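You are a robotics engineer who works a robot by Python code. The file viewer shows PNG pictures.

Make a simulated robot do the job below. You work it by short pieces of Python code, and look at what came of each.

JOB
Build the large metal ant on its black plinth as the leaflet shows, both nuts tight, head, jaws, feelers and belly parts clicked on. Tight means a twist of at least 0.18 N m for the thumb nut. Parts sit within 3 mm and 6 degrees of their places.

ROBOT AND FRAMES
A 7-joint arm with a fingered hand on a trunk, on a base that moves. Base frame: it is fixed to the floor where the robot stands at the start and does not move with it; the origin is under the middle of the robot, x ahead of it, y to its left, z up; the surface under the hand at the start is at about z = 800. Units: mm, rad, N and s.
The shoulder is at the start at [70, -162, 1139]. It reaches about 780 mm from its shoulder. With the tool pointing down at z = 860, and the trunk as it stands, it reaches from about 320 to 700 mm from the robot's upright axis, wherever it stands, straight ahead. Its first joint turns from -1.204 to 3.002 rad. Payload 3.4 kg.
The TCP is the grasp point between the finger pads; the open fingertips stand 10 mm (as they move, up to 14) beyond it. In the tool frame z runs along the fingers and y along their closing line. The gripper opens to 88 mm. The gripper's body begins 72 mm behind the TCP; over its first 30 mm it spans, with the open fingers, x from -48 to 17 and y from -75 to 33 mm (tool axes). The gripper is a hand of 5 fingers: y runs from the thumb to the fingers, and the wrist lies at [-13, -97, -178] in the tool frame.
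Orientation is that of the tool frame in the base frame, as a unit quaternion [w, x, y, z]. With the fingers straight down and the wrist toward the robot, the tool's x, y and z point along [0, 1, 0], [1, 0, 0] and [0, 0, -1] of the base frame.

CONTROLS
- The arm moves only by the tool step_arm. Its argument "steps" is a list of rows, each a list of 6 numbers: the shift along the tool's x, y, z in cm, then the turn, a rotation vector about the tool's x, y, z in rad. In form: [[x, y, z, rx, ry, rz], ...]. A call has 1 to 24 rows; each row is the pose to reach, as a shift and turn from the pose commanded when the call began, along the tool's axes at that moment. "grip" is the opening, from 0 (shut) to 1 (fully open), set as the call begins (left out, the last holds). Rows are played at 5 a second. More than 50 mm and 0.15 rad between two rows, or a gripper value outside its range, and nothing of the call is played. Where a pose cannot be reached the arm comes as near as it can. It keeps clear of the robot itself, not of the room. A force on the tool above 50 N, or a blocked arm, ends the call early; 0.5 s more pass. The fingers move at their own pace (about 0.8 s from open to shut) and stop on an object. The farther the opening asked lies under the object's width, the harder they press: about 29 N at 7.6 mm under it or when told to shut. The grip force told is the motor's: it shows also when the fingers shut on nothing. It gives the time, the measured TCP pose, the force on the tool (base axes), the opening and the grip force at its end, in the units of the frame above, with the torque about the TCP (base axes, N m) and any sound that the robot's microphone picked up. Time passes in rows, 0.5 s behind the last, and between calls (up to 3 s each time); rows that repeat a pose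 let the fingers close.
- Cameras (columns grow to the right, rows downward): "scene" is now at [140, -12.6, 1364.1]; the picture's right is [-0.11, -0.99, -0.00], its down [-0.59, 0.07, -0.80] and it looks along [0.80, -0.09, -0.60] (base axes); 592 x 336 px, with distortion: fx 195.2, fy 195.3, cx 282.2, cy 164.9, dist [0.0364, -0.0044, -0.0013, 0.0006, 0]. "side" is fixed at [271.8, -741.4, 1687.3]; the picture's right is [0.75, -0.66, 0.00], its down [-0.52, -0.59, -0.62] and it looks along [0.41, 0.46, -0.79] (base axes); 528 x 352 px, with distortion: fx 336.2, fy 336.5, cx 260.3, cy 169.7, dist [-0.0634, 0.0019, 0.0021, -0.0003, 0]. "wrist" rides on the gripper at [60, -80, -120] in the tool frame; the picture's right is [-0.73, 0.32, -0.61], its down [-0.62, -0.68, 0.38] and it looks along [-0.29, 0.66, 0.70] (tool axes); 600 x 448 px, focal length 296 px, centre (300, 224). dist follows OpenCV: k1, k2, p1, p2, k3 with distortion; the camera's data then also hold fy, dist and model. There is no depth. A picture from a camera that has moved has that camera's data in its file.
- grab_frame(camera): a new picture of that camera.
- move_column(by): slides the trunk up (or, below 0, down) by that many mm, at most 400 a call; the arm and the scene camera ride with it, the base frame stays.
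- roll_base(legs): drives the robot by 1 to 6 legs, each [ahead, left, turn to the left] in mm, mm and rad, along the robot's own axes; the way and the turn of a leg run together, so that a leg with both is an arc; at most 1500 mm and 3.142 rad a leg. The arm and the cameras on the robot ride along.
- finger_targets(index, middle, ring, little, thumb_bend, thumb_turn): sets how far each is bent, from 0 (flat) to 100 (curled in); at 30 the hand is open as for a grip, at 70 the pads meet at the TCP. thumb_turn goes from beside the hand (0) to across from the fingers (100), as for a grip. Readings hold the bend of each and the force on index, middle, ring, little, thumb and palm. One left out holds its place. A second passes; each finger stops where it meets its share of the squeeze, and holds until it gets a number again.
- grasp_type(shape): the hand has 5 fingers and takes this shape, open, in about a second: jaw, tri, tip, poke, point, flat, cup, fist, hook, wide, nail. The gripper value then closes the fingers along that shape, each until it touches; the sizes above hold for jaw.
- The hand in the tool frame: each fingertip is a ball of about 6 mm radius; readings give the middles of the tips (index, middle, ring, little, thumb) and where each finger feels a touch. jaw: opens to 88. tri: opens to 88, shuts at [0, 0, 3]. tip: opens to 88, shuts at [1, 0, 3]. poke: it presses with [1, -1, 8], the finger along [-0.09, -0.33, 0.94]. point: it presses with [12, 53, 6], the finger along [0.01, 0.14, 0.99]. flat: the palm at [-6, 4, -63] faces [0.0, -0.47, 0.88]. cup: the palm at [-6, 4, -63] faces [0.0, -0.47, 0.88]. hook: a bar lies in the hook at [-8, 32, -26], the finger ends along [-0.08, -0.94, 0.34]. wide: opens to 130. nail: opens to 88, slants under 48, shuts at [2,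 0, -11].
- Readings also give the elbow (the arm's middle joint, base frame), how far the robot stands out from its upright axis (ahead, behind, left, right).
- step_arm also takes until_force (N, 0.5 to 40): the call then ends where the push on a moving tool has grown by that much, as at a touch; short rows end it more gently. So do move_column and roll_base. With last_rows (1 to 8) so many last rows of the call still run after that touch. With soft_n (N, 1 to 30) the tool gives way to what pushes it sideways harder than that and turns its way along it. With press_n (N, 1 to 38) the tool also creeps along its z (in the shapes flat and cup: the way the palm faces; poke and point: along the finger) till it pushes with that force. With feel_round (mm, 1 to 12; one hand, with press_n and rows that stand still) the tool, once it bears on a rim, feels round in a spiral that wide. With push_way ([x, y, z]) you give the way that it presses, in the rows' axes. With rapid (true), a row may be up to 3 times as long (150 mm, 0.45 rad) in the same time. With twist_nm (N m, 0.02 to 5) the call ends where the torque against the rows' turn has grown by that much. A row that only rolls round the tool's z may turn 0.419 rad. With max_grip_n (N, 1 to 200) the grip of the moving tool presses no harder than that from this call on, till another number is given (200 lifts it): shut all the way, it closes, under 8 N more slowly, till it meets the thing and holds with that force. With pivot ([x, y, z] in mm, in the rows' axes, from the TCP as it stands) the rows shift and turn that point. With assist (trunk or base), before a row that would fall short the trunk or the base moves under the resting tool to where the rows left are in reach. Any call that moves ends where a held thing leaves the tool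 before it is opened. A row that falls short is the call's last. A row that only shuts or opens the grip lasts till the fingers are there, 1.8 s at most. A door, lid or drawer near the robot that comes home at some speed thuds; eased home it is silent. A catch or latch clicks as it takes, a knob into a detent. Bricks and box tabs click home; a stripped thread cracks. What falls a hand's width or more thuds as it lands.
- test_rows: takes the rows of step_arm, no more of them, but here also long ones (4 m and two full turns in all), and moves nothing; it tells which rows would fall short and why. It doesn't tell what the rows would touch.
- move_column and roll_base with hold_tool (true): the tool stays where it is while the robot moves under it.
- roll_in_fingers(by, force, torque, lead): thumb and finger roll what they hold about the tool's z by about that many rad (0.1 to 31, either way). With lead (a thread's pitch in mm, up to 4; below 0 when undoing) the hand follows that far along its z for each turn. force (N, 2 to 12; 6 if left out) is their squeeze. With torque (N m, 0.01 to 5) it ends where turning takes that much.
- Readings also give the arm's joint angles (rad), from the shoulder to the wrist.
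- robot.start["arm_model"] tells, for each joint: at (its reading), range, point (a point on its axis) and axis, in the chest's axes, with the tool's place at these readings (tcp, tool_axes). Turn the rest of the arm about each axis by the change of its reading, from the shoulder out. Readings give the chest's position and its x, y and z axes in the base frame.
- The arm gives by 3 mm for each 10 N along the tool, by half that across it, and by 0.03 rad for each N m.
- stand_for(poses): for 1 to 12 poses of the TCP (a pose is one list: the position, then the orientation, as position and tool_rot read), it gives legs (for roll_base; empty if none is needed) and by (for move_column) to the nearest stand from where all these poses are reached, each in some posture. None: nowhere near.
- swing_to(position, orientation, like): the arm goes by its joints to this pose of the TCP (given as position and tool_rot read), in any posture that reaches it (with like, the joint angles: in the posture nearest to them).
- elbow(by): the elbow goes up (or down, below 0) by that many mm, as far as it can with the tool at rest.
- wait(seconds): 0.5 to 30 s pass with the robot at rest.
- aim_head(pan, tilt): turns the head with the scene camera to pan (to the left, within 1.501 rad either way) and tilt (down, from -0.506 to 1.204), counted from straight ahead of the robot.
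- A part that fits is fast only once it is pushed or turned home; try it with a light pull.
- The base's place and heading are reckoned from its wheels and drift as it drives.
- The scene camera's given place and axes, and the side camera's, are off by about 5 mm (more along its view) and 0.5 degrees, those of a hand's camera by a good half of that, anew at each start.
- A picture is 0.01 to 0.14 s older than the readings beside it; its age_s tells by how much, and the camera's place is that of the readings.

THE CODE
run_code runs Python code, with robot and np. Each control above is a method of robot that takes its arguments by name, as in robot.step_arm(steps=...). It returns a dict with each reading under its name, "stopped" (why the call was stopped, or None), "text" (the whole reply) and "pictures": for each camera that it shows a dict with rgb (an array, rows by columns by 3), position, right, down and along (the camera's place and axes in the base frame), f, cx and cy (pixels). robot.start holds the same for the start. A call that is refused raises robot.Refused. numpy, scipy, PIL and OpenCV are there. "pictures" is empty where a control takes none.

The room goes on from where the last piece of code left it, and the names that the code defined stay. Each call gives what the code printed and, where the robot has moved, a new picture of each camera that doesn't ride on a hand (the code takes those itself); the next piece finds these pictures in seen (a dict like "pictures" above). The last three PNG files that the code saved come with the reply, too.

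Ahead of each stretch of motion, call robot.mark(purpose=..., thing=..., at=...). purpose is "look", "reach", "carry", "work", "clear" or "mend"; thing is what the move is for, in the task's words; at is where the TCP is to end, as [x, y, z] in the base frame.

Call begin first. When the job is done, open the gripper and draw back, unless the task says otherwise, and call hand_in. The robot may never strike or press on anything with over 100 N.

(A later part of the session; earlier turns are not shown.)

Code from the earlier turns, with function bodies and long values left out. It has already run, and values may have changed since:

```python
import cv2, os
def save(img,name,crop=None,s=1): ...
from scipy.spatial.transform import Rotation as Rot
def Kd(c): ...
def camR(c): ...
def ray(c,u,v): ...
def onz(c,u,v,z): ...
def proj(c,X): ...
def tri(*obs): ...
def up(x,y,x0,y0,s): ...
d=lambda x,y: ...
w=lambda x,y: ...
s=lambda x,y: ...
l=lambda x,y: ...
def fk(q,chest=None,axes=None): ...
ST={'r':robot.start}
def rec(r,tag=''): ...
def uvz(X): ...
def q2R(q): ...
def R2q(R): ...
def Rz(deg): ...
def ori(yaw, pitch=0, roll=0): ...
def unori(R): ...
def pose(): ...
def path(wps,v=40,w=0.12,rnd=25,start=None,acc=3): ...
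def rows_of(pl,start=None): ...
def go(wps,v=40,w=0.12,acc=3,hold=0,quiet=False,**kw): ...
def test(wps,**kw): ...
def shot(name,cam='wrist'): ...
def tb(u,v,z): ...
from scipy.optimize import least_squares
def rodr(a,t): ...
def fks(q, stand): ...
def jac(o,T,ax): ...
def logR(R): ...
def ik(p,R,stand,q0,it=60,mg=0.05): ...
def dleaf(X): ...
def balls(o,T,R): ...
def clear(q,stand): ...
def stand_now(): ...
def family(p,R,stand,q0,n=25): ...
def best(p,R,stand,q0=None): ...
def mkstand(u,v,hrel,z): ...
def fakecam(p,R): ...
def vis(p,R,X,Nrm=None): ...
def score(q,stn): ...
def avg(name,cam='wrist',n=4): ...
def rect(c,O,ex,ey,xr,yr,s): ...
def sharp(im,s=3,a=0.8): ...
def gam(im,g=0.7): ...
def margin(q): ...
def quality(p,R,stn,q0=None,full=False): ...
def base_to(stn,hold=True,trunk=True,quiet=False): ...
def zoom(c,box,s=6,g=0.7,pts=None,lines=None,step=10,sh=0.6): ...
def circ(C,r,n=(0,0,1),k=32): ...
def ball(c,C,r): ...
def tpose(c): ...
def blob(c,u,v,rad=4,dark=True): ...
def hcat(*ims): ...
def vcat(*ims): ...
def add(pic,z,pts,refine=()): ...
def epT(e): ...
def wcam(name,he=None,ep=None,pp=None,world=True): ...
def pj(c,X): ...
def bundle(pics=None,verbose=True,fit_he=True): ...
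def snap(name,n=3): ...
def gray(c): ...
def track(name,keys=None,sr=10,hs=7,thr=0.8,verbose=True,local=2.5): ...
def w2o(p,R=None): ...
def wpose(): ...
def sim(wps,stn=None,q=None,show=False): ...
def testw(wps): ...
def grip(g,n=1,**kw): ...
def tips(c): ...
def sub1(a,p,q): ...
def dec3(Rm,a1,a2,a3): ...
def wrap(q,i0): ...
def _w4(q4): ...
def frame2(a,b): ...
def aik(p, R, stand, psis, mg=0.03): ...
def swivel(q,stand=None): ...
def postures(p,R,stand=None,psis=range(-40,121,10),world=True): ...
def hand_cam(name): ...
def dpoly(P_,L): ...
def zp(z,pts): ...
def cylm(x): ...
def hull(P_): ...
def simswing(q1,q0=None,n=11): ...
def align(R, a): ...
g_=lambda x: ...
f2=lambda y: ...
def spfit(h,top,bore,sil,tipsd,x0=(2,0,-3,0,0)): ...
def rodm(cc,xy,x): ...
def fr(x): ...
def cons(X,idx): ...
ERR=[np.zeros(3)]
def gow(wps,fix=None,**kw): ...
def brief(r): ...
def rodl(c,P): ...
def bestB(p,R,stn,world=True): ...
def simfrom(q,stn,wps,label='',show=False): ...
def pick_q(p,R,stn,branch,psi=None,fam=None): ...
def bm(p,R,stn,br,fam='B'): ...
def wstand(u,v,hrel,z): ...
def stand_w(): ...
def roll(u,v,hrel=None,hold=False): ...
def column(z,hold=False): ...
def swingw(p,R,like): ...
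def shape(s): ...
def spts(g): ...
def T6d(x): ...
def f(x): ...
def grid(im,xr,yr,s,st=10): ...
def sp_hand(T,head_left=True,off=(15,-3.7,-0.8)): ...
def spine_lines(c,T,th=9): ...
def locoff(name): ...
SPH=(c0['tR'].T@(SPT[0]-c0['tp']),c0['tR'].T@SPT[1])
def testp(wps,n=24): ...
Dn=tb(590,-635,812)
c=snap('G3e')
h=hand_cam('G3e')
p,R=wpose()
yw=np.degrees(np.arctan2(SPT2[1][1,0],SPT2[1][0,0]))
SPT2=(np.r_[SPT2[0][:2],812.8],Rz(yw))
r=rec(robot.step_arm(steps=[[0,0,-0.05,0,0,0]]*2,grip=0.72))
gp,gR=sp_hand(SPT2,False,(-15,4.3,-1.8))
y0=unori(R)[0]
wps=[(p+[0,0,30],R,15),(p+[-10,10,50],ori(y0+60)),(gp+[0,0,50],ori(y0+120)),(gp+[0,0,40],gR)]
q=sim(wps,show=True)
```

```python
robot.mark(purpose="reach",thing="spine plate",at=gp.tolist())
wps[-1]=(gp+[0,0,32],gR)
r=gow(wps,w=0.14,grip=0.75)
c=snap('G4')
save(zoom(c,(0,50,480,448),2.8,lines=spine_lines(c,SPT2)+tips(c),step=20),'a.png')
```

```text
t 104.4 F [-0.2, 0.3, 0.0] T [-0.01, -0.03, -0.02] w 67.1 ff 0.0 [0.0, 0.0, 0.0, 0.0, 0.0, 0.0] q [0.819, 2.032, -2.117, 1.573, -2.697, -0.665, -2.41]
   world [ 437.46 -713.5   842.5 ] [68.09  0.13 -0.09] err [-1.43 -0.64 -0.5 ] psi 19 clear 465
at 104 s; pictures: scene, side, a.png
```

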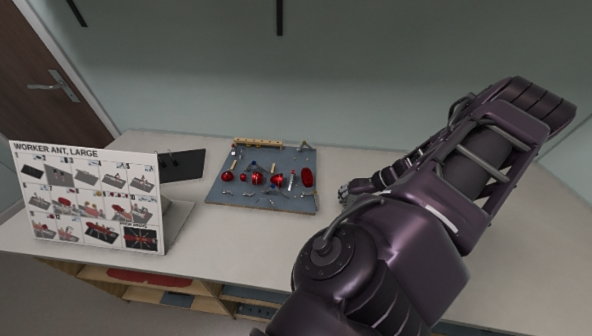

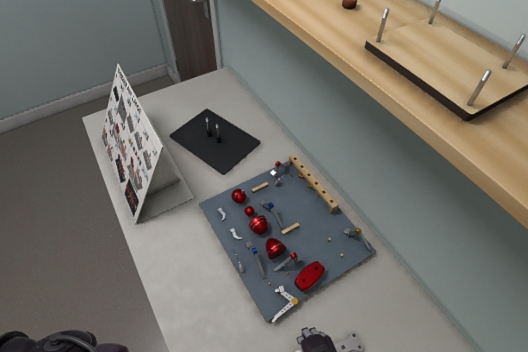

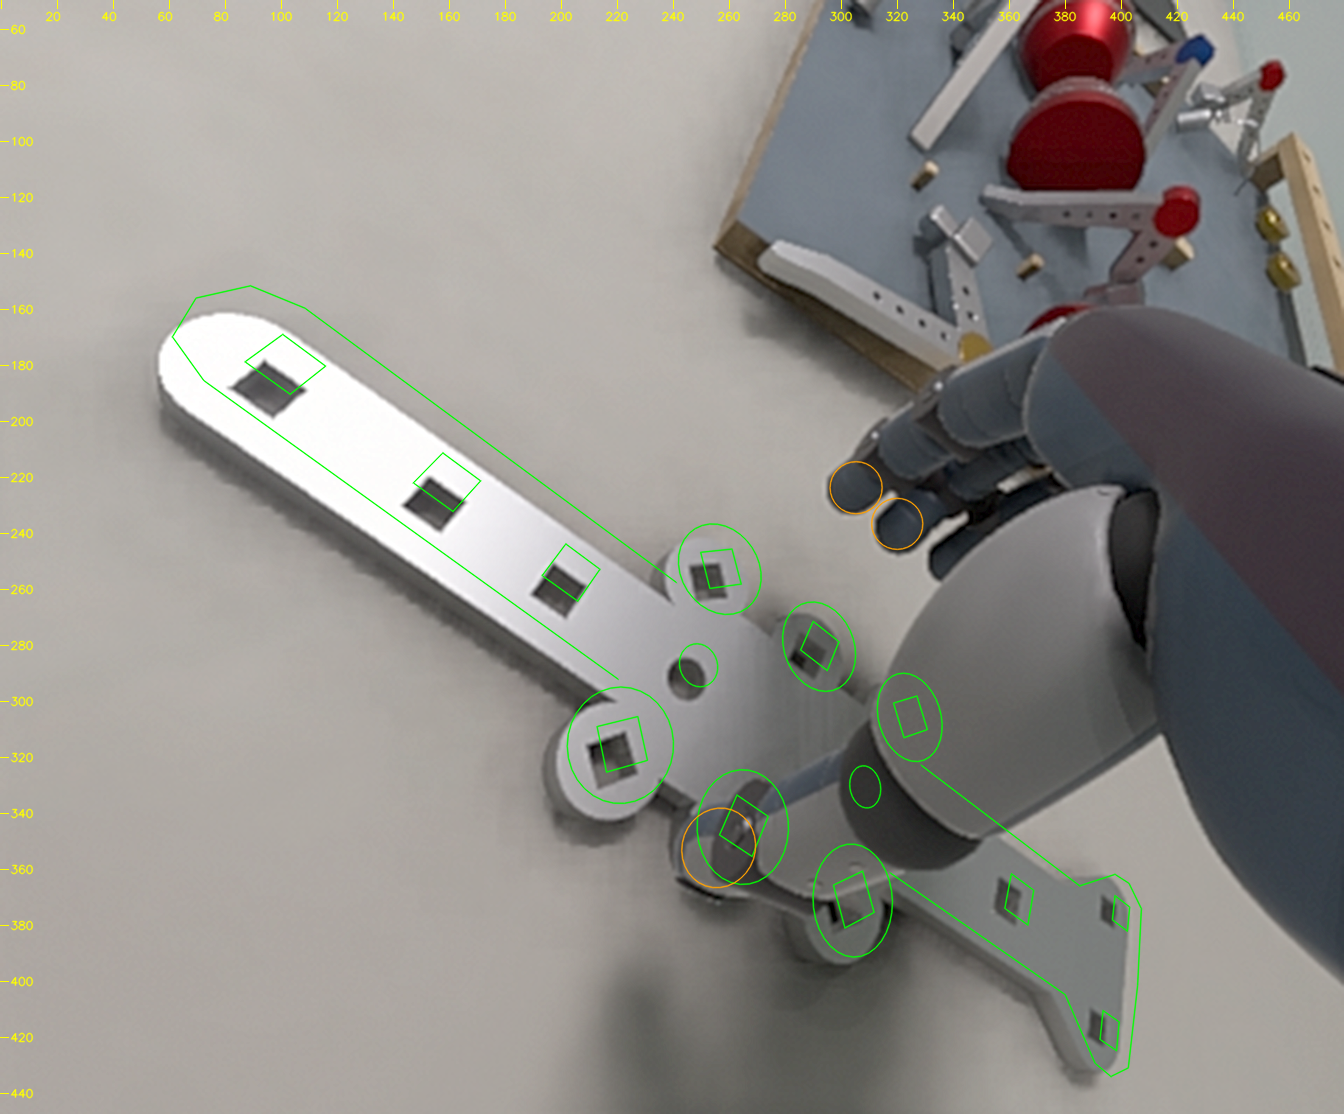

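```python
lib=r'''
from scipy.ndimage import map_coordinates
def sqp(x,y,s,a=0,z=0):
    k=np.radians(a)+np.pi/4+np.arange(5)*np.pi/2;return np.c_[x+s/2**.5*np.cos(k),y+s/2**.5*np.sin(k),np.full(5,z)]
def arc(x,y,r,a0,a1,z=0,k=14):
    t=np.radians(np.linspace(a0,a1,k));return np.c_[x+r*np.cos(t),y+r*np.sin(t),np.full(k,z)]
SPH_=dict(b3=(-116.5,0),b2=(-84,0),b1=(-56,0),rt=(-24,0),rh=(24,0),head=(76,0),jl=(113,14),jr=(113,-14),fl=(30,22),ml=(0,22),hl=(-30,22),fr=(30,-22),mr=(0,-22),hr=(-30,-22))
def spine_model(keys=None,outline=True):
    M=[]
    for k,(x,y) in SPH_.items():
        if keys is not None and k not in keys: continue
        if k in ('rt','rh'): M.append(circ([x,y,0],4.45))
        elif k[0]=='j': M.append(sqp(x,y,6.3))
        else: M.append(sqp(x,y,8.3,45 if abs(x)==30 else 0))
        if abs(y)==22: M.append(arc(x,y,10.5,5,175) if y>0 else arc(x,y,10.5,185,355))
    if outline:
        for s in (1,-1): M+=[np.array([[42,13*s,0],[94,13*s,0]]),np.array([[-42,12.2*s,0],[-118,11.1*s,0]])]
    return M
def sample(M,ds=1.2):
    P_=[];T_=[]
    for L in M:
        for a,b in zip(L[:-1],L[1:]):
            l=np.linalg.norm(b-a);n=max(1,int(l/ds));ts=(np.arange(n)+.5)/n
            if n>3: ts=ts[(ts*l>.9)&((1-ts)*l>.9)]
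            for t in ts: P_.append(a+(b-a)*t);T_.append((b-a)/l)
    return np.array(P_),np.array(T_)
HANDPOLY=np.array([[275,250],[300,205],[375,155],[410,155],[470,175],[600,212],[600,448],[492,448],[492,410],[408,315],[345,362],[290,378],[240,378],[238,335],[262,290],[310,285],[315,265]],np.float32)
def edgefit(c,fn,x0,prior=None,wins=(4,2.5,1.5),mask=HANDPOLY,gmin=3,sg=0.4):
    # fn(x) -> points, tangents (3D, frame of camera c)
    G=cv2.GaussianBlur(c['rgb'].astype(np.float32),(0,0),0.5);x=np.array(x0,float)
    for win in wins:
        P_,T_=fn(x);uv=pj(c,P_);tt=pj(c,P_+T_*.1)-uv;tt/=np.linalg.norm(tt,axis=1)[:,None]+1e-9;nn=np.c_[-tt[:,1],tt[:,0]]
        ok=(uv[:,0]>4)&(uv[:,0]<595)&(uv[:,1]>4)&(uv[:,1]<443)
        for mk in ([] if mask is None else mask if isinstance(mask,list) else [mask]): ok&=np.array([cv2.pointPolygonTest(np.array(mk,np.float32),(float(a),float(b)),False)<0 for a,b in uv])
        s=np.arange(-win-.5,win+.51,.25);Q=uv[:,None]+nn[:,None]*s[None,:,None]
        pr=np.stack([map_coordinates(G[...,k],[Q[...,1],Q[...,0]],order=3,mode='nearest') for k in range(3)],-1)
        g=np.linalg.norm(pr[:,4:]-pr[:,:-4],axis=-1)/1.73;s=s[2:-2];i=(g*np.exp(-(s/win)**2/3)).argmax(1);k=np.arange(len(g))
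        ok&=(g[k,i]>gmin)&(i>0)&(i<len(s)-1);i=np.clip(i,1,len(s)-2);den=g[k,i-1]-2*g[k,i]+g[k,i+1]
        off=s[i]+.25*np.clip(.5*(g[k,i-1]-g[k,i+1])/np.where(np.abs(den)<1e-6,-1e-6,den),-1,1);tg=uv+nn*off[:,None]
        f=lambda y:np.r_[(((pj(c,fn(y)[0])-tg)*nn).sum(1))[ok]/sg,[] if prior is None else prior(y)]
        sol=least_squares(f,x,loss='cauchy',f_scale=1.5,x_scale='jac');x=sol.x
    rr=sol.fun[:ok.sum()]*sg;sd=np.sqrt(np.diag(np.linalg.pinv(sol.jac.T@sol.jac)))*2
    print('edgefit n',int(ok.sum()),'median %.2f'%np.median(np.abs(rr)),'x',x,'sd',sd);return x
def rigid(M,ds=1.2):
    P_,T_=sample(M,ds)
    def fn(x):
        t,Rm=T6d(x);return P_@Rm.T+t,T_@Rm.T
    return fn
def x6(T): return np.r_[T[0],Rot.from_matrix(T[1]).as_euler('ZYX',degrees=True)]
def mlines(c,M,T,col=(0,255,0)): return [(pj(c,L@T[1].T+T[0]),col) for L in M]
def ptfit(c,pts3,uv,x0,prior=None):
    f=lambda x:np.r_[(pj(c,np.array(pts3,float)@T6d(x)[1].T+x[:3])-uv).ravel()/.5,[] if prior is None else prior(x)]
    s=least_squares(f,x0);print('ptfit',s.x,'rms',np.sqrt((s.fun[:2*len(uv)]**2).mean())*.5);return s.x
def to_tool(c,T): return (c['tR'].T@(T[0]-c['tp']),c['tR'].T@T[1])
def mul(A,B): return (A[0]+A[1]@B[0],A[1]@B[1])
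def inv(A): return (-A[1].T@A[0],A[1].T)
'''
open('lib18.py','w').write(lib); exec(lib)
cl=dict(b3=(268,389),b2=(434,504),b1=(559,590),rt=(686,679),hl=(708,581),ml=(811,654),hr=(613,760),head=(1008,900),jl=(1111,910),jr=(1100,1028))
x=ptfit(c,[(*SPH_[k],0) for k in cl],zp((0,50,2.8),cl.values()),x6(SPT2))
SM=spine_model();x=edgefit(c,rigid(SM),x,wins=(2,1.5));print(x6(SPT2))
SPT3=T6d(x);save(zoom(c,(0,100,480,448),2.8,lines=mlines(c,SM,SPT3),step=20),'a.png')
```

```text
ptfit [ 451.13 -724.17  809.23  -20.83   -0.01    0.41] rms 0.31377852195934613
edgefit n 391 median 0.09 x [ 451.1  -724.14  808.66  -20.92    0.18    0.08] sd [0.1  0.07 0.17 0.05 0.1  0.24]
[ 451.18 -722.46  812.8   -22.04    0.      0.  ]
at 104 s; pictures: a.png
```

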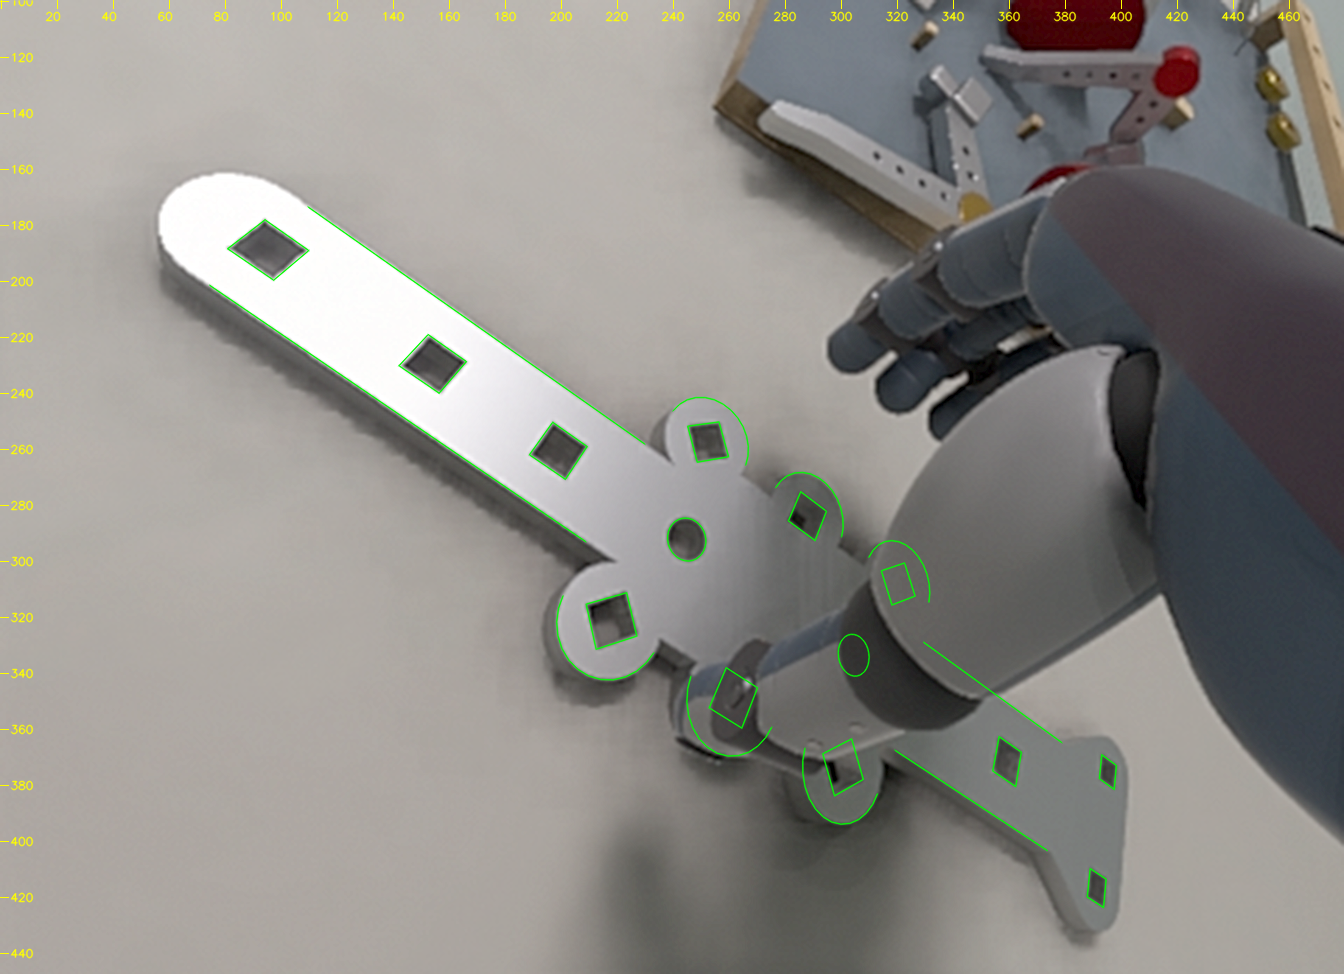

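```python
T_=(SPT3[0],Rz(x[3]))
gp,gR=sp_hand(T_,False,(-15,4.3,0.5))
gR=gR@Rot.from_euler('y',3,degrees=True).as_matrix();print(unori(gR),[(gR@np.array(t))[2].round(1) for t in r['fingertips']])
r=gow([(gp+[0,0,8],gR,8),(gp+[0,0,-3],gR,2.5)],acc=1,until_force=3)
c=snap('G4b');x=edgefit(c,rigid(SM),x,wins=(5,3,1.5));T_=T6d(x)
print([(T_[1].T@(c['tp']+c['tR']@np.array(t)-T_[0])).round(1).tolist() for t in r['fingertips']])
save(zoom(c,(150,170,400,420),4,lines=mlines(c,SM,T_)+tips(c)),'a.png')
```

```text
[69.08 -0.    3.  ] [np.float64(-3.2), np.float64(-3.9), np.float64(-0.9), np.float64(10.4), np.float64(-2.2)]
t 107.0 F [-0.1, -0.2, 1.1] T [0.06, -0.02, 0.0] w 67.1 ff 0.1 [0.0, 0.8, 0.1, 0.1, 0.0, 0.0] q [0.67, 1.866, -2.15, 1.443, -2.466, -0.789, -2.541]
   > touch: [-, [-12.5, 39.7, 10.4], -, -, -]
   > stopped in row 8: the force on the tool changed by as much as was asked; the commanded pose now lies on the row's line, as far along as the tool got
   world [ 439.19 -716.08  809.6 ] [68.78 -0.05  2.67] err [ 0.55 -1.32  3.44] psi 7 clear 465
edgefit n 373 median 0.08 x [ 451.35 -725.22  807.68  -21.02    0.17    0.24] sd [0.08 0.06 0.12 0.05 0.07 0.2 ]
[[-18.6, 43.5, -1.6], [-4.7, 42.8, -2.3], [8.6, 43.5, 1.0], [22.1, 44.0, 12.4], [-15.3, -36.3, -0.1]]
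at 107 s; pictures: scene, side, a.png
```

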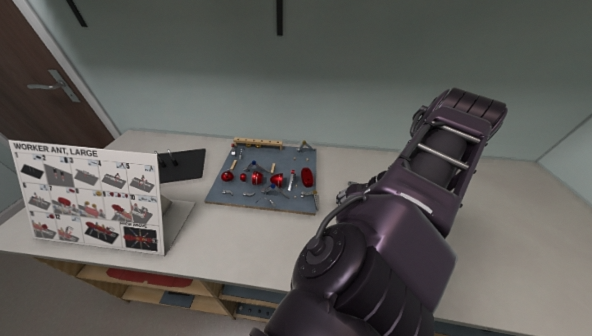

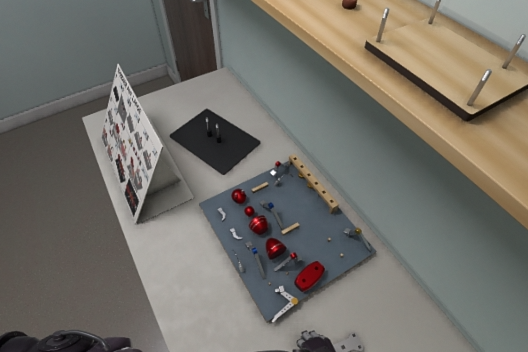

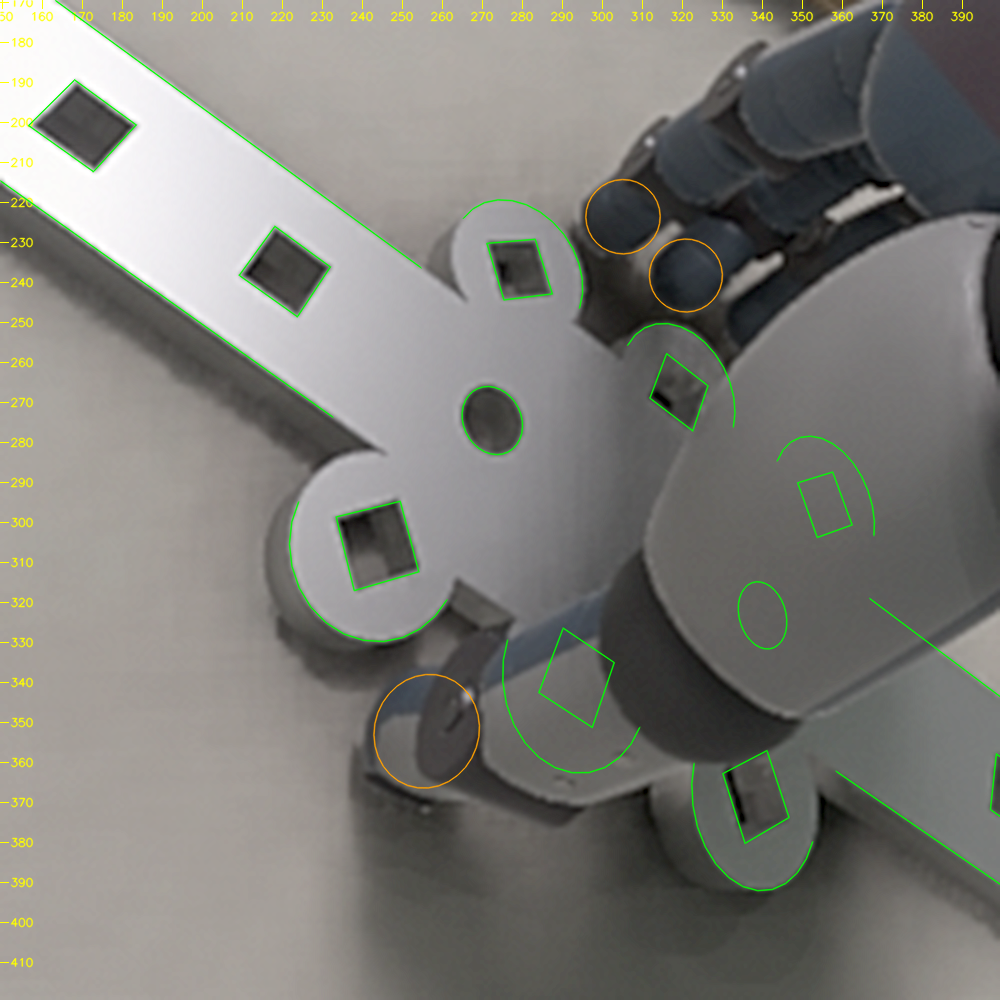

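```python
r=rec(robot.step_arm(steps=[[0,0,0.1,-0.028,0,0]]*3,press_n=6));brief(r)
r=rec(robot.step_arm(steps=[[0,0,0,0,0,0]]*6,grip=0.42,max_grip_n=15,press_n=6));brief(r);ERR[0]=np.zeros(3)
c=snap('G4c');x=edgefit(c,rigid(SM),x,wins=(5,3,1.5));T_=T6d(x)
print([(T_[1].T@(c['tp']+c['tR']@np.array(t)-T_[0])).round(1).tolist() for t in r['fingertips']])
save(zoom(c,(150,170,400,420),4,lines=mlines(c,SM,T_)+tips(c)),'a.png')
```

```text
t 108.1 F [-0.8, -2.9, 8.3] T [-0.29, 0.1, 0.04] w 60.8 ff 0.0 [0.0, 0.0, 0.1, 0.1, 7.9, 0.0] q [0.691, 1.857, -2.19, 1.426, -2.438, -0.826, -2.566]
   > mean force: [0.04, -0.71, 5.83]
   > touch: [-, -, -, -, [-0.4, -37.9, 9.0]]
t 109.9 F [1.2, -2.2, 6.2] T [-0.2, 0.04, -0.02] w 40.2 ff 13.0 [6.6, 7.3, 2.7, 0.0, 20.4, 0.1] q [0.693, 1.855, -2.19, 1.424, -2.435, -0.827, -2.569]
   > mean force: [-0.09, -1.72, 6.06]
   > touch: [[7.4, 21.9, 3.2], [-10.0, 25.6, 3.6], [-22.4, 25.3, 2.7], -, [0.1, -26.7, 5.6]]
edgefit n 377 median 0.09 x [ 449.8  -728.19  807.84  -21.43   -0.02    0.09] sd [0.08 0.06 0.11 0.05 0.07 0.19]
[[-17.6, 28.6, -0.8], [-5.3, 34.6, -1.1], [8.3, 33.6, 1.6], [22.5, 27.5, 10.7], [-15.0, -22.7, -1.7]]
at 110 s; pictures: scene, side, a.png
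```

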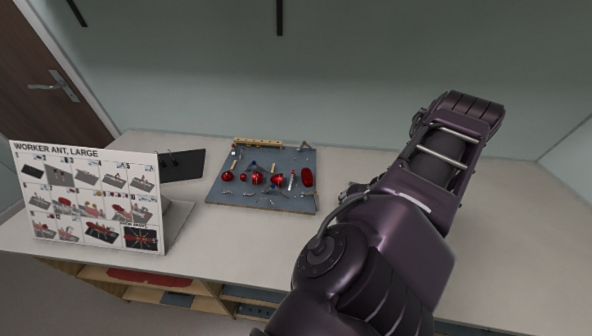

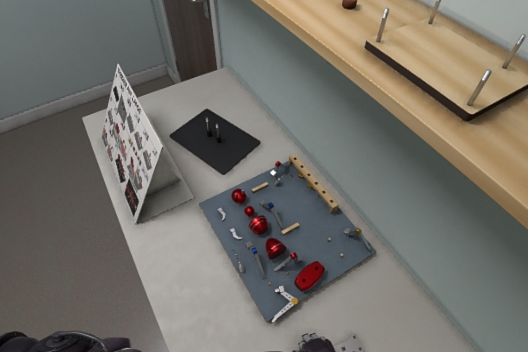

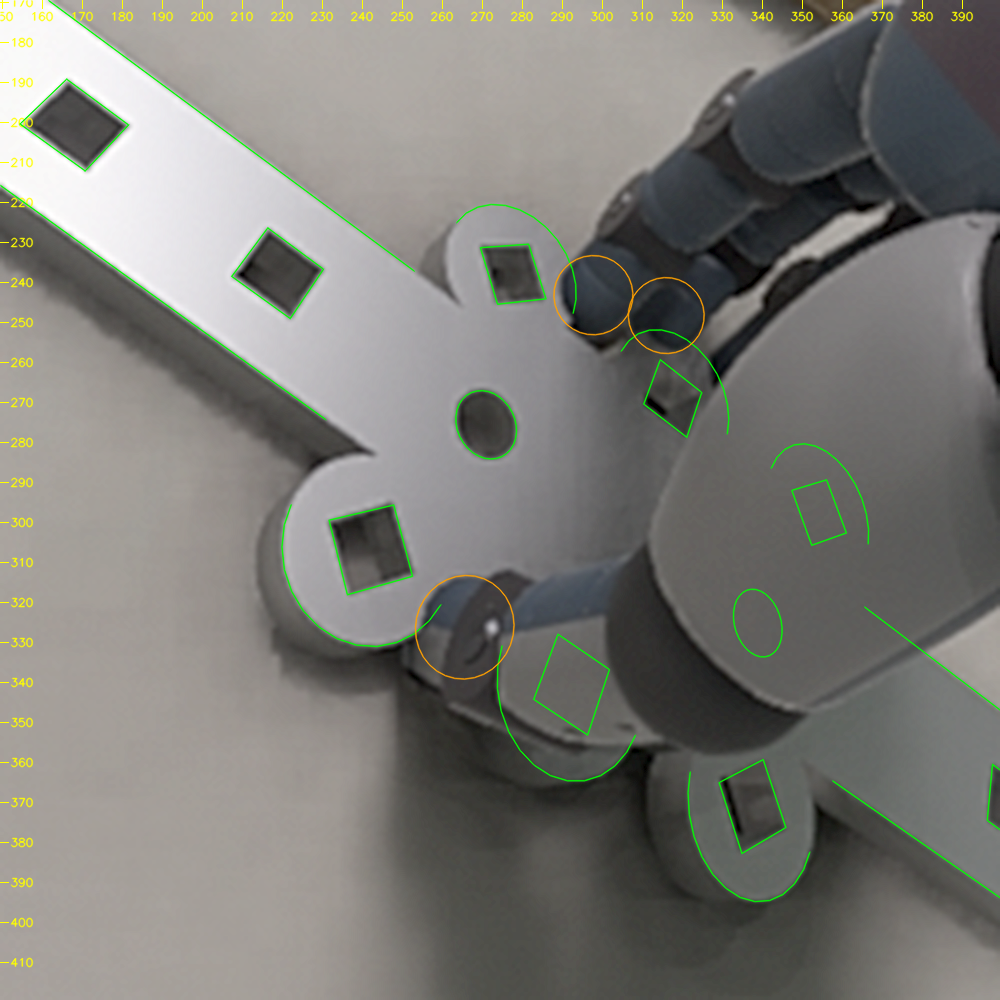

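```python
SPH2=to_tool(c,T_);print(x6(SPH2))
robot.mark(purpose="carry",thing="spine plate",at=[695,14,848])
p,R=wpose()
r=gow([(p+[0,0,13],R,3.5)],hold=2)
c=snap('G4d');h=hand_cam('G4d');xh=edgefit(h,rigid(SM),x6(SPH2),wins=(6,3,1.5));T_=T6d(xh)
print([(T_[1].T@(np.array(t)-T_[0])).round(1).tolist() for t in r['fingertips']])
save(zoom(c,(0,100,480,448),2.8,lines=mlines(h,SM,T_),step=20),'a.png')
```

```text
[ -14.09   -5.52    0.97 -179.81    2.36  178.92]
t 112.2 F [-0.3, -0.7, 0.3] T [0.03, -0.02, -0.02] w 36.6 ff 0.1 [0.0, 0.0, 0.0, 0.1, 0.0, 0.1] q [0.665, 1.892, -2.142, 1.456, -2.468, -0.822, -2.543]
   > mean force: [-0.06, 0.01, -0.98]
   > stopped in row 8: the held thing left the tool; the commanded pose is now the measured one
   world [ 439.18 -714.98  821.2 ] [68.75  1.37  2.6 ] err [ 0.5  3.  -1.3] psi 7 clear 465
edgefit n 145 median 0.65 x [ -15.79   -0.84    5.4  -181.56    2.58  181.94] sd [0.21 0.29 0.43 0.15 0.21 0.73]
[[-20.2, 26.3, 2.5], [-6.1, 25.0, 2.0], [8.5, 25.5, 3.9], [20.8, 27.6, 13.7], [-15.7, -22.8, 5.2]]
at 112 s; pictures: scene, side, a.png
```

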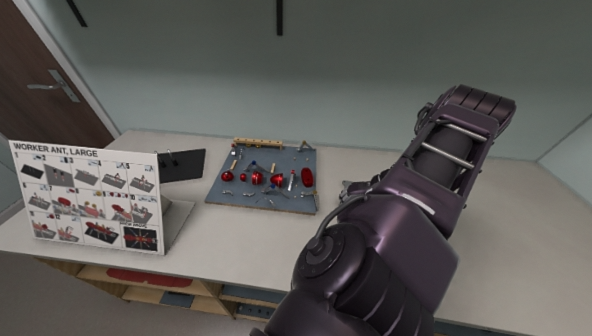

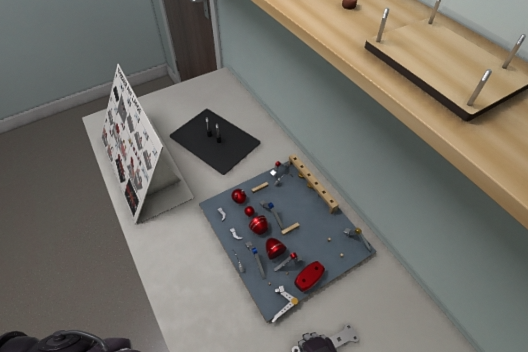

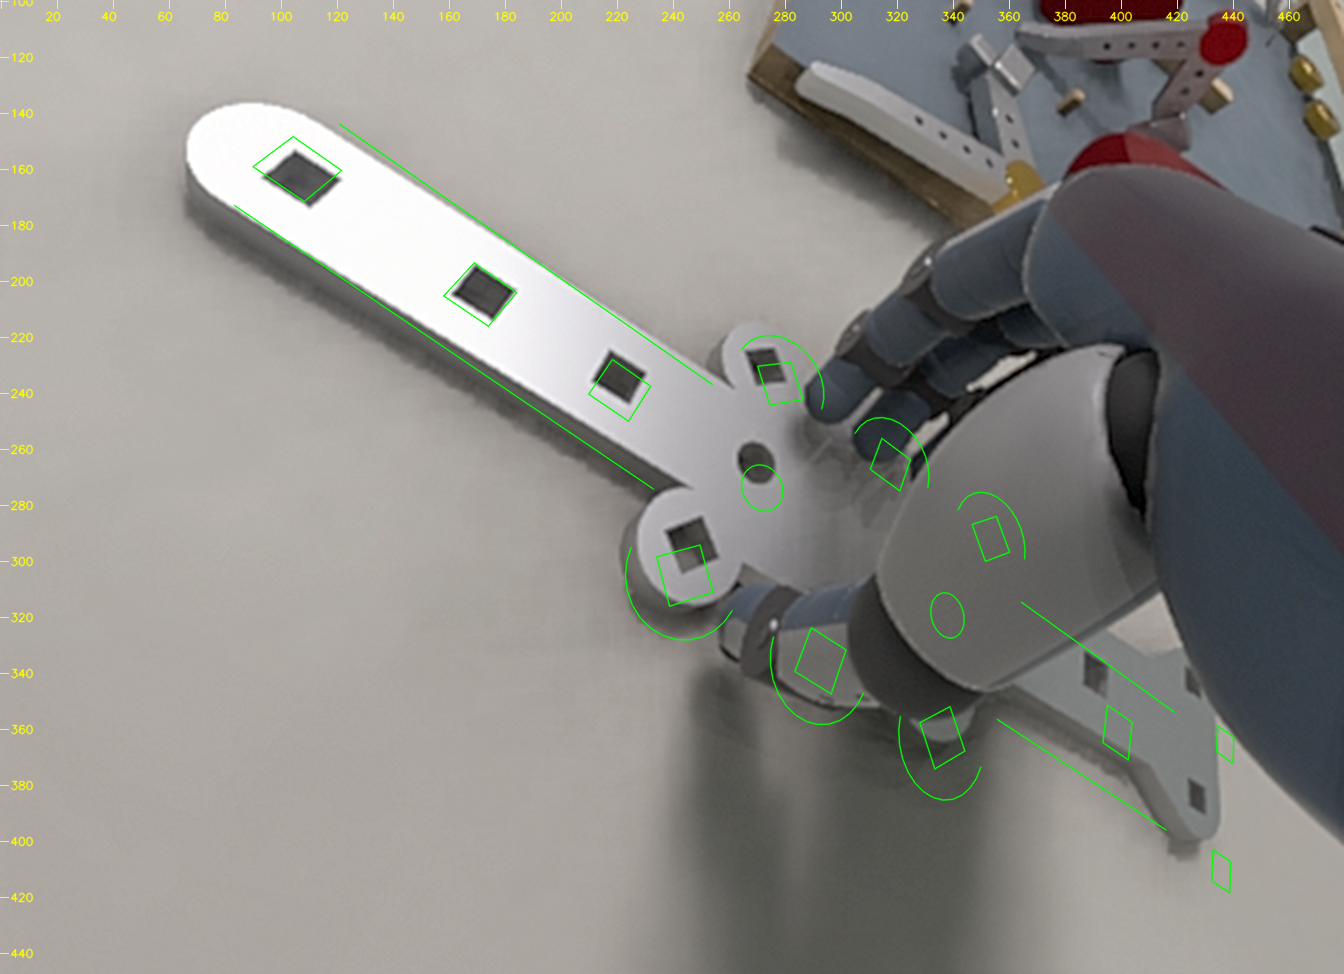

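```python
cl=dict(b3=(302,179),b2=(483,292),b1=(619,377),rt=(756,462),hl=(766,366),hr=(692,544),head=(1095,673),jl=(1193,682),jr=(1197,796))
x=ptfit(c,[(*SPH_[k],0) for k in cl],zp((0,100,2.8),cl.values()),x)
x=edgefit(c,rigid(SM),x,wins=(2,1.5));T_=(x[:3],Rz(x[3]))
gp=T_[0]+T_[1]@[-7.1,4.9,0];gR=ori(x[3]+90-14,0.6);print(gp,unori(gR))
robot.mark(purpose="mend",thing="spine plate",at=gp.tolist())
p,R=wpose()
r=shape('tri')
r=gow([(np.r_[gp[:2],820],gR,8)],grip=0.75)
c=snap('G5');x=edgefit(c,rigid(SM),x,wins=(5,3,1.5));T_=T6d(x)
print([(T_[1].T@(c['tp']+c['tR']@np.array(t)-T_[0])).round(1).tolist() for t in r['fingertips']])
save(zoom(c,(150,170,400,420),4,lines=mlines(c,SM,T_)+tips(c)),'a.png')
```

```text
ptfit [ 455.93 -711.84  808.37  -16.37    0.04   -0.15] rms 0.16180332075891482
edgefit n 333 median 0.10 x [ 455.89 -711.91  808.37  -16.42    0.08   -0.02] sd [0.09 0.1  0.16 0.07 0.09 0.26]
[ 450.47 -705.2   808.37] [59.58  0.6  -0.  ]
tri 82.9 [[7.1, 49.5, 3.1], [-6.9, 49.2, 2.9], [-21.0, -6.0, -43.2], [-31.1, -7.6, -48.5], [0.6, -50.2, 1.7]]
t 114.3 F [1.1, 0.2, 0.2] T [-0.01, 0.0, 0.04] w 68.6 ff 0.0 [0.1, 0.1, 0.1, 0.0, 0.0, 0.0] q [0.714, 1.939, -2.115, 1.573, -2.34, -0.623, -2.576]
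   world [ 450.28 -704.97  821.3 ] [59.47  0.5  -0.1 ] err [-0.19  0.24  1.3 ] psi 12 clear 465
edgefit n 329 median 0.11 x [ 455.33 -711.32  809.58  -16.47    0.16   -0.01] sd [0.07 0.06 0.13 0.04 0.08 0.24]
[[-4.8, 43.2, 7.9], [9.4, 41.2, 8.0], [11.9, -6.0, 57.3], [21.8, -10.1, 64.5], [-15.8, -32.6, 7.9]]
at 114 s; pictures: scene, side, a.png
```

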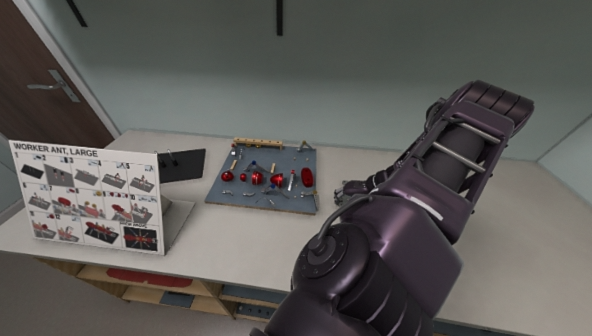

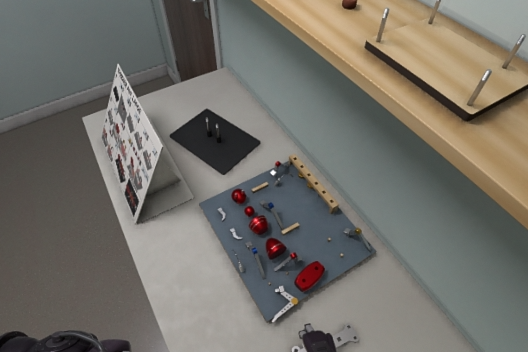

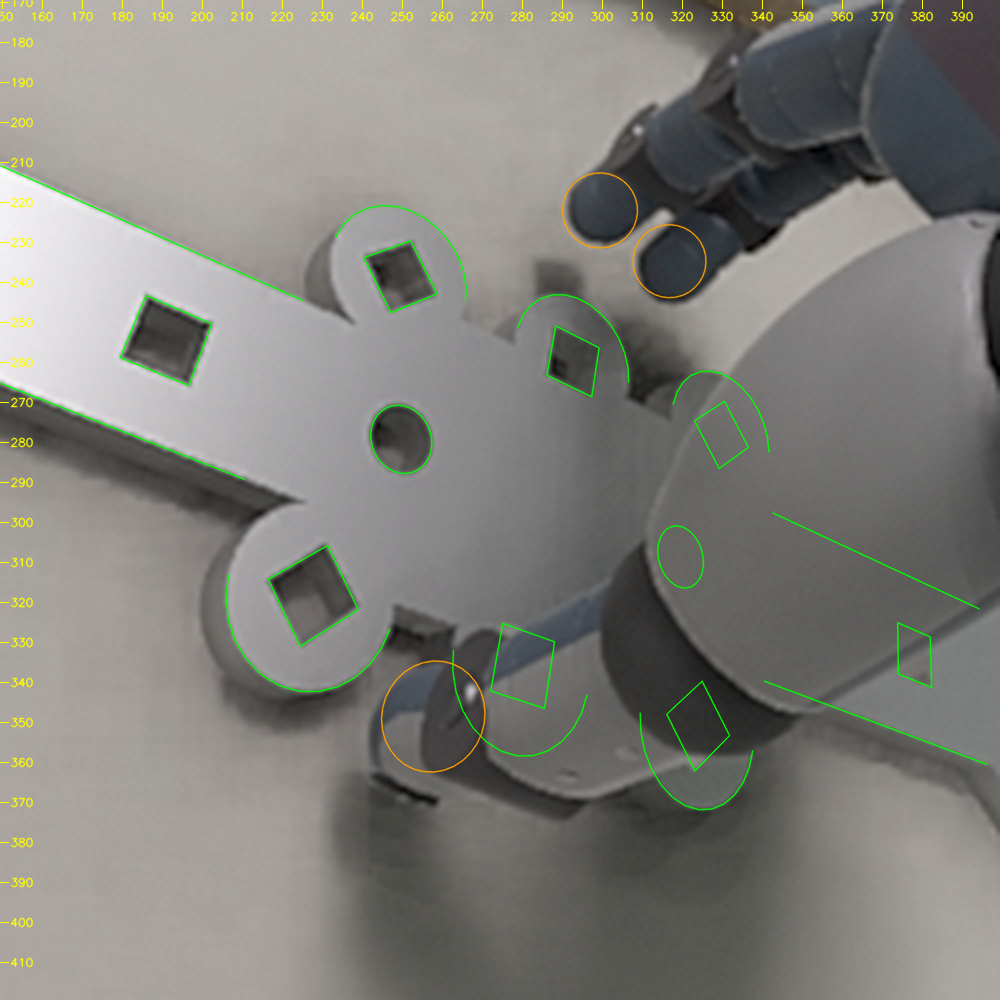

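```python
r=rec(robot.step_arm(steps=[[0,0,0.4,0,0,0],[0,0,0.75,0,0,0],[0,0,0.9,0,0,0]]+[[0,0,0.9,0,0,0]]*3,press_n=10));brief(r)
def spcheck(name,show=True):
    global x
    c=snap(name);x=edgefit(c,rigid(SM),x,wins=(5,3,1.5));T_=T6d(x)
    print([(T_[1].T@(c['tp']+c['tR']@np.array(t)-T_[0])).round(1).tolist() for i,t in enumerate(ST['r']['fingertips']) if i in (0,1,4)],wpose()[0],unori(wpose()[1]))
    if show: save(zoom(c,(150,170,400,420),4,lines=mlines(c,SM,T_)+tips(c)),'a.png')
    return c,T_
c,T_=spcheck('G5b',False)
```

```text
t 116.1 F [-0.7, -1.1, 11.1] T [-0.04, 0.08, -0.01] w 61.0 ff 0.8 [4.2, 0.6, 0.1, 0.0, 5.9, 0.0] q [0.74, 1.901, -2.162, 1.538, -2.306, -0.637, -2.602]
   > mean force: [-0.4, -1.07, 13.1]
   > touch: [[11.2, 39.2, 9.3], [-9.1, 36.7, 8.8], -, -, [2.9, -42.7, 8.8]]
edgefit n 309 median 0.12 x [ 456.84 -712.76  808.43  -16.44    0.25   -0.04] sd [0.07 0.06 0.12 0.05 0.09 0.23]
[[-4.2, 39.6, -2.5], [9.7, 36.8, -2.1], [-16.6, -33.5, -2.0]] [ 451.4  -707.56  809.  ] [59.47  0.36 -0.02]
at 116 s; pictures: scene, side
```

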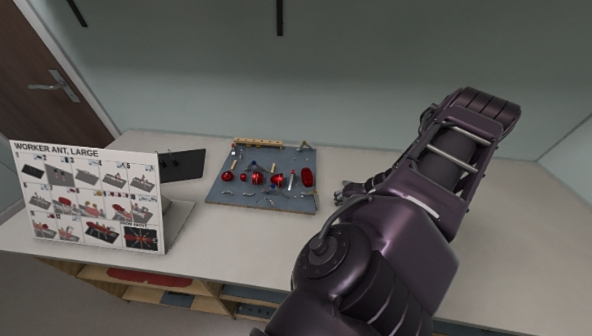

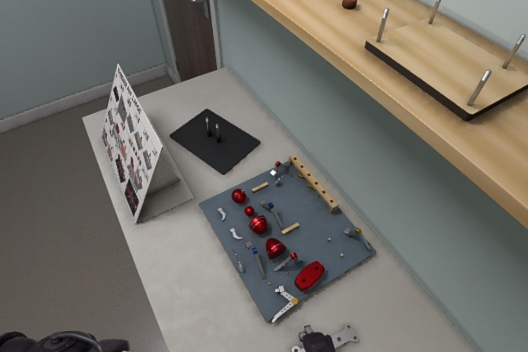

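```python
r=rec(robot.step_arm(steps=[[0,0,0,0,0,0]]*7,grip=0.42,max_grip_n=12,press_n=7));brief(r);ERR[0]=np.zeros(3)
c,T_=spcheck('G5c')
```

```text
t 117.8 F [-0.3, -0.2, 8.2] T [-0.15, 0.11, 0.03] w 45.5 ff 12.0 [3.2, 9.2, 0.0, 0.1, 18.1, 0.1] q [0.737, 1.904, -2.155, 1.543, -2.309, -0.632, -2.601]
   > mean force: [-0.78, -0.86, 7.59]
   > touch: [[4.6, 24.5, 3.0], [-7.4, 27.4, 3.5], -, -, [1.2, -30.5, 4.9]]
edgefit n 322 median 0.12 x [ 455.65 -713.84  808.96  -15.94    0.05   -0.09] sd [0.07 0.05 0.12 0.04 0.09 0.23]
[[-6.9, 34.9, -1.5], [8.6, 34.4, -1.5], [-13.8, -23.1, -1.6]] [ 451.38 -705.26  810.1 ] [59.61  0.31 -0.27]
at 118 s; pictures: scene, side, a.png
```

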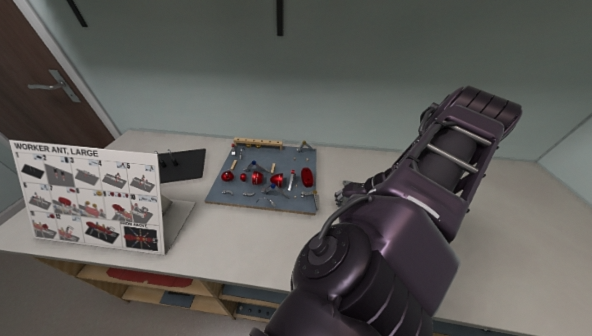

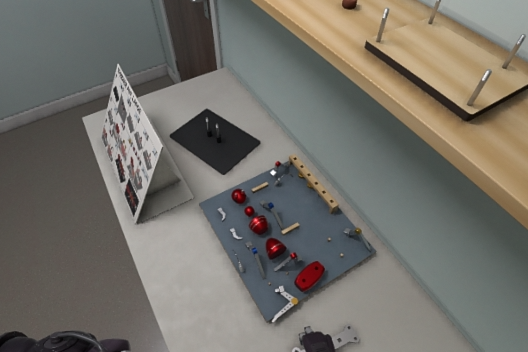

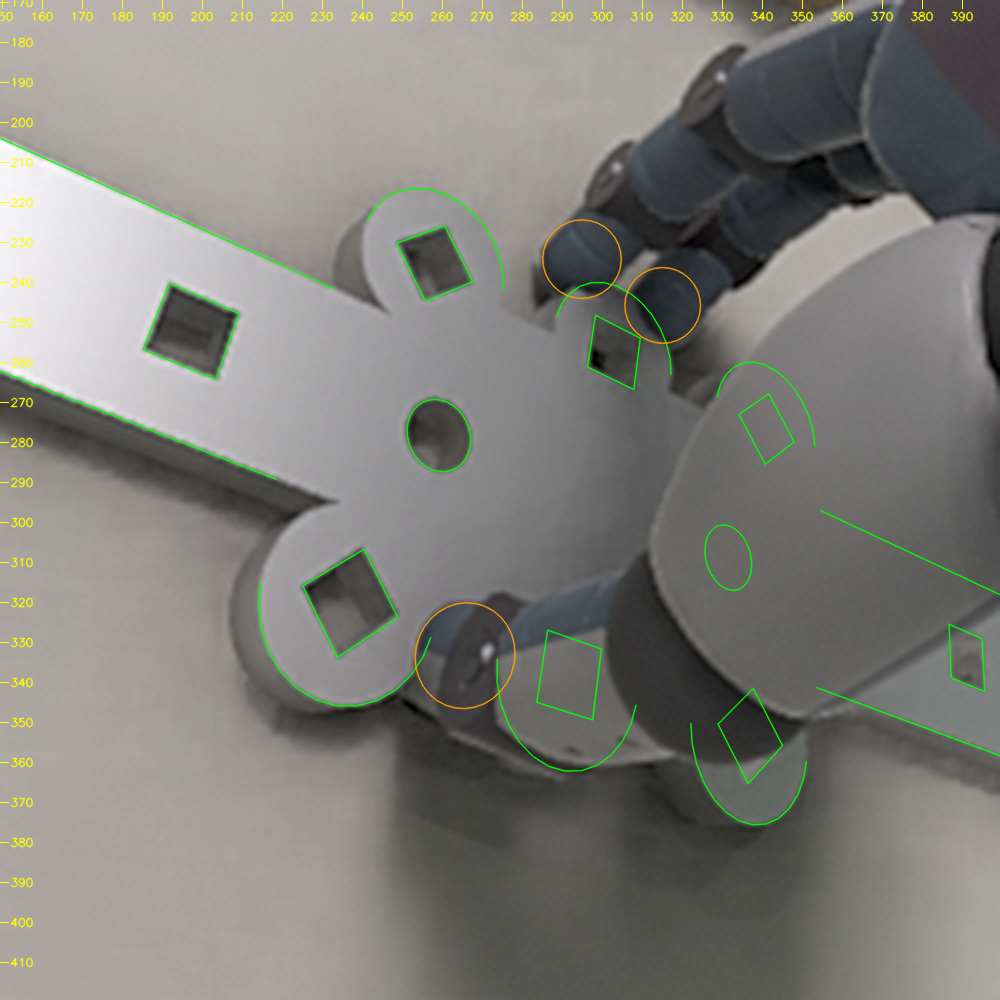

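```python
r=rec(robot.step_arm(steps=[[0,0,0.05,0.02,0,0]]*4,grip=0.42,max_grip_n=3,press_n=10));brief(r)
r=rec(robot.step_arm(steps=[[0,0,0,0,0,0]]*3,grip=0.42,max_grip_n=11,press_n=10));brief(r)
c,T_=spcheck('G5d',False)
SPH2=to_tool(c,T_);p,R=wpose()
r=gow([(p+[0,0,12],R,3)],hold=2,acc=1)
c=snap('G5e');h=hand_cam('G5e');xh=edgefit(h,rigid(SM),x6(SPH2),wins=(6,3,1.5));T_=T6d(xh);print(x6(SPH2))
print([(T_[1].T@(np.array(t)-T_[0])).round(1).tolist() for t in r['fingertips']])
save(zoom(c,(0,100,480,448),2.8,lines=mlines(h,SM,T_),step=20),'a.png')
```

```text
t 119.2 F [-0.5, -0.2, 9.1] T [0.1, -0.11, -0.01] w 47.9 ff 3.5 [3.9, 9.0, 0.0, 0.1, 7.5, 0.0] q [0.73, 1.904, -2.147, 1.546, -2.313, -0.623, -2.595]
   > mean force: [-0.58, -1.17, 8.85]
   > touch: [[9.1, 27.0, 8.5], [-8.2, 26.9, 5.7], -, -, [0.0, -31.2, 4.4]]
t 120.0 F [-2.1, -1.4, 12.1] T [0.13, -0.06, 0.0] w 46.3 ff 10.8 [5.7, 12.2, 0.0, 0.1, 14.2, 0.0] q [0.73, 1.902, -2.147, 1.545, -2.313, -0.625, -2.594]
   > mean force: [-0.52, -0.51, 10.06]
   > touch: [[8.7, 27.4, 8.0], [-7.8, 26.7, 4.7], -, -, [-0.4, -29.0, 3.7]]
edgefit n 325 median 0.12 x [ 455.67 -713.62  808.94  -16.07    0.13    0.09] sd [0.07 0.05 0.12 0.04 0.09 0.23]
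[[-5.9, 35.3, -1.8], [8.5, 33.9, -1.8], [-14.8, -22.6, -1.9]] [ 451.18 -704.96  810.1 ] [59.47  0.03 -0.11]
t 121.5 F [-0.4, 0.4, -1.5] T [0.03, 0.02, 0.0] w 46.0 ff 11.0 [3.0, 7.5, 0.0, 0.0, 11.5, 0.1] q [0.696, 1.934, -2.101, 1.58, -2.342, -0.606, -2.571]
   > mean force: [-0.18, 0.13, -1.46]
   > touch: [[4.2, 23.6, 4.6], [-7.1, 27.3, 3.5], -, -, [-0.4, -26.9, 2.8]]
   world [ 449.29 -705.68  817.1 ] [59.47 -0.36  0.02] err [-1.9 -0.7 -5. ] psi 12 clear 464
edgefit n 323 median 0.12 x [  -8.41   -4.44    2.06  165.72   -3.38 -179.67] sd [0.06 0.07 0.12 0.04 0.08 0.23]
[  -8.27   -5.18    1.17  165.54   -0.25 -179.91]
[[-5.9, 35.7, -1.4], [8.4, 33.6, -1.4], [8.9, -2.4, 57.2], [18.9, -4.6, 62.2], [-14.9, -22.9, -1.1]]
at 121 s; pictures: scene, side, a.png
```

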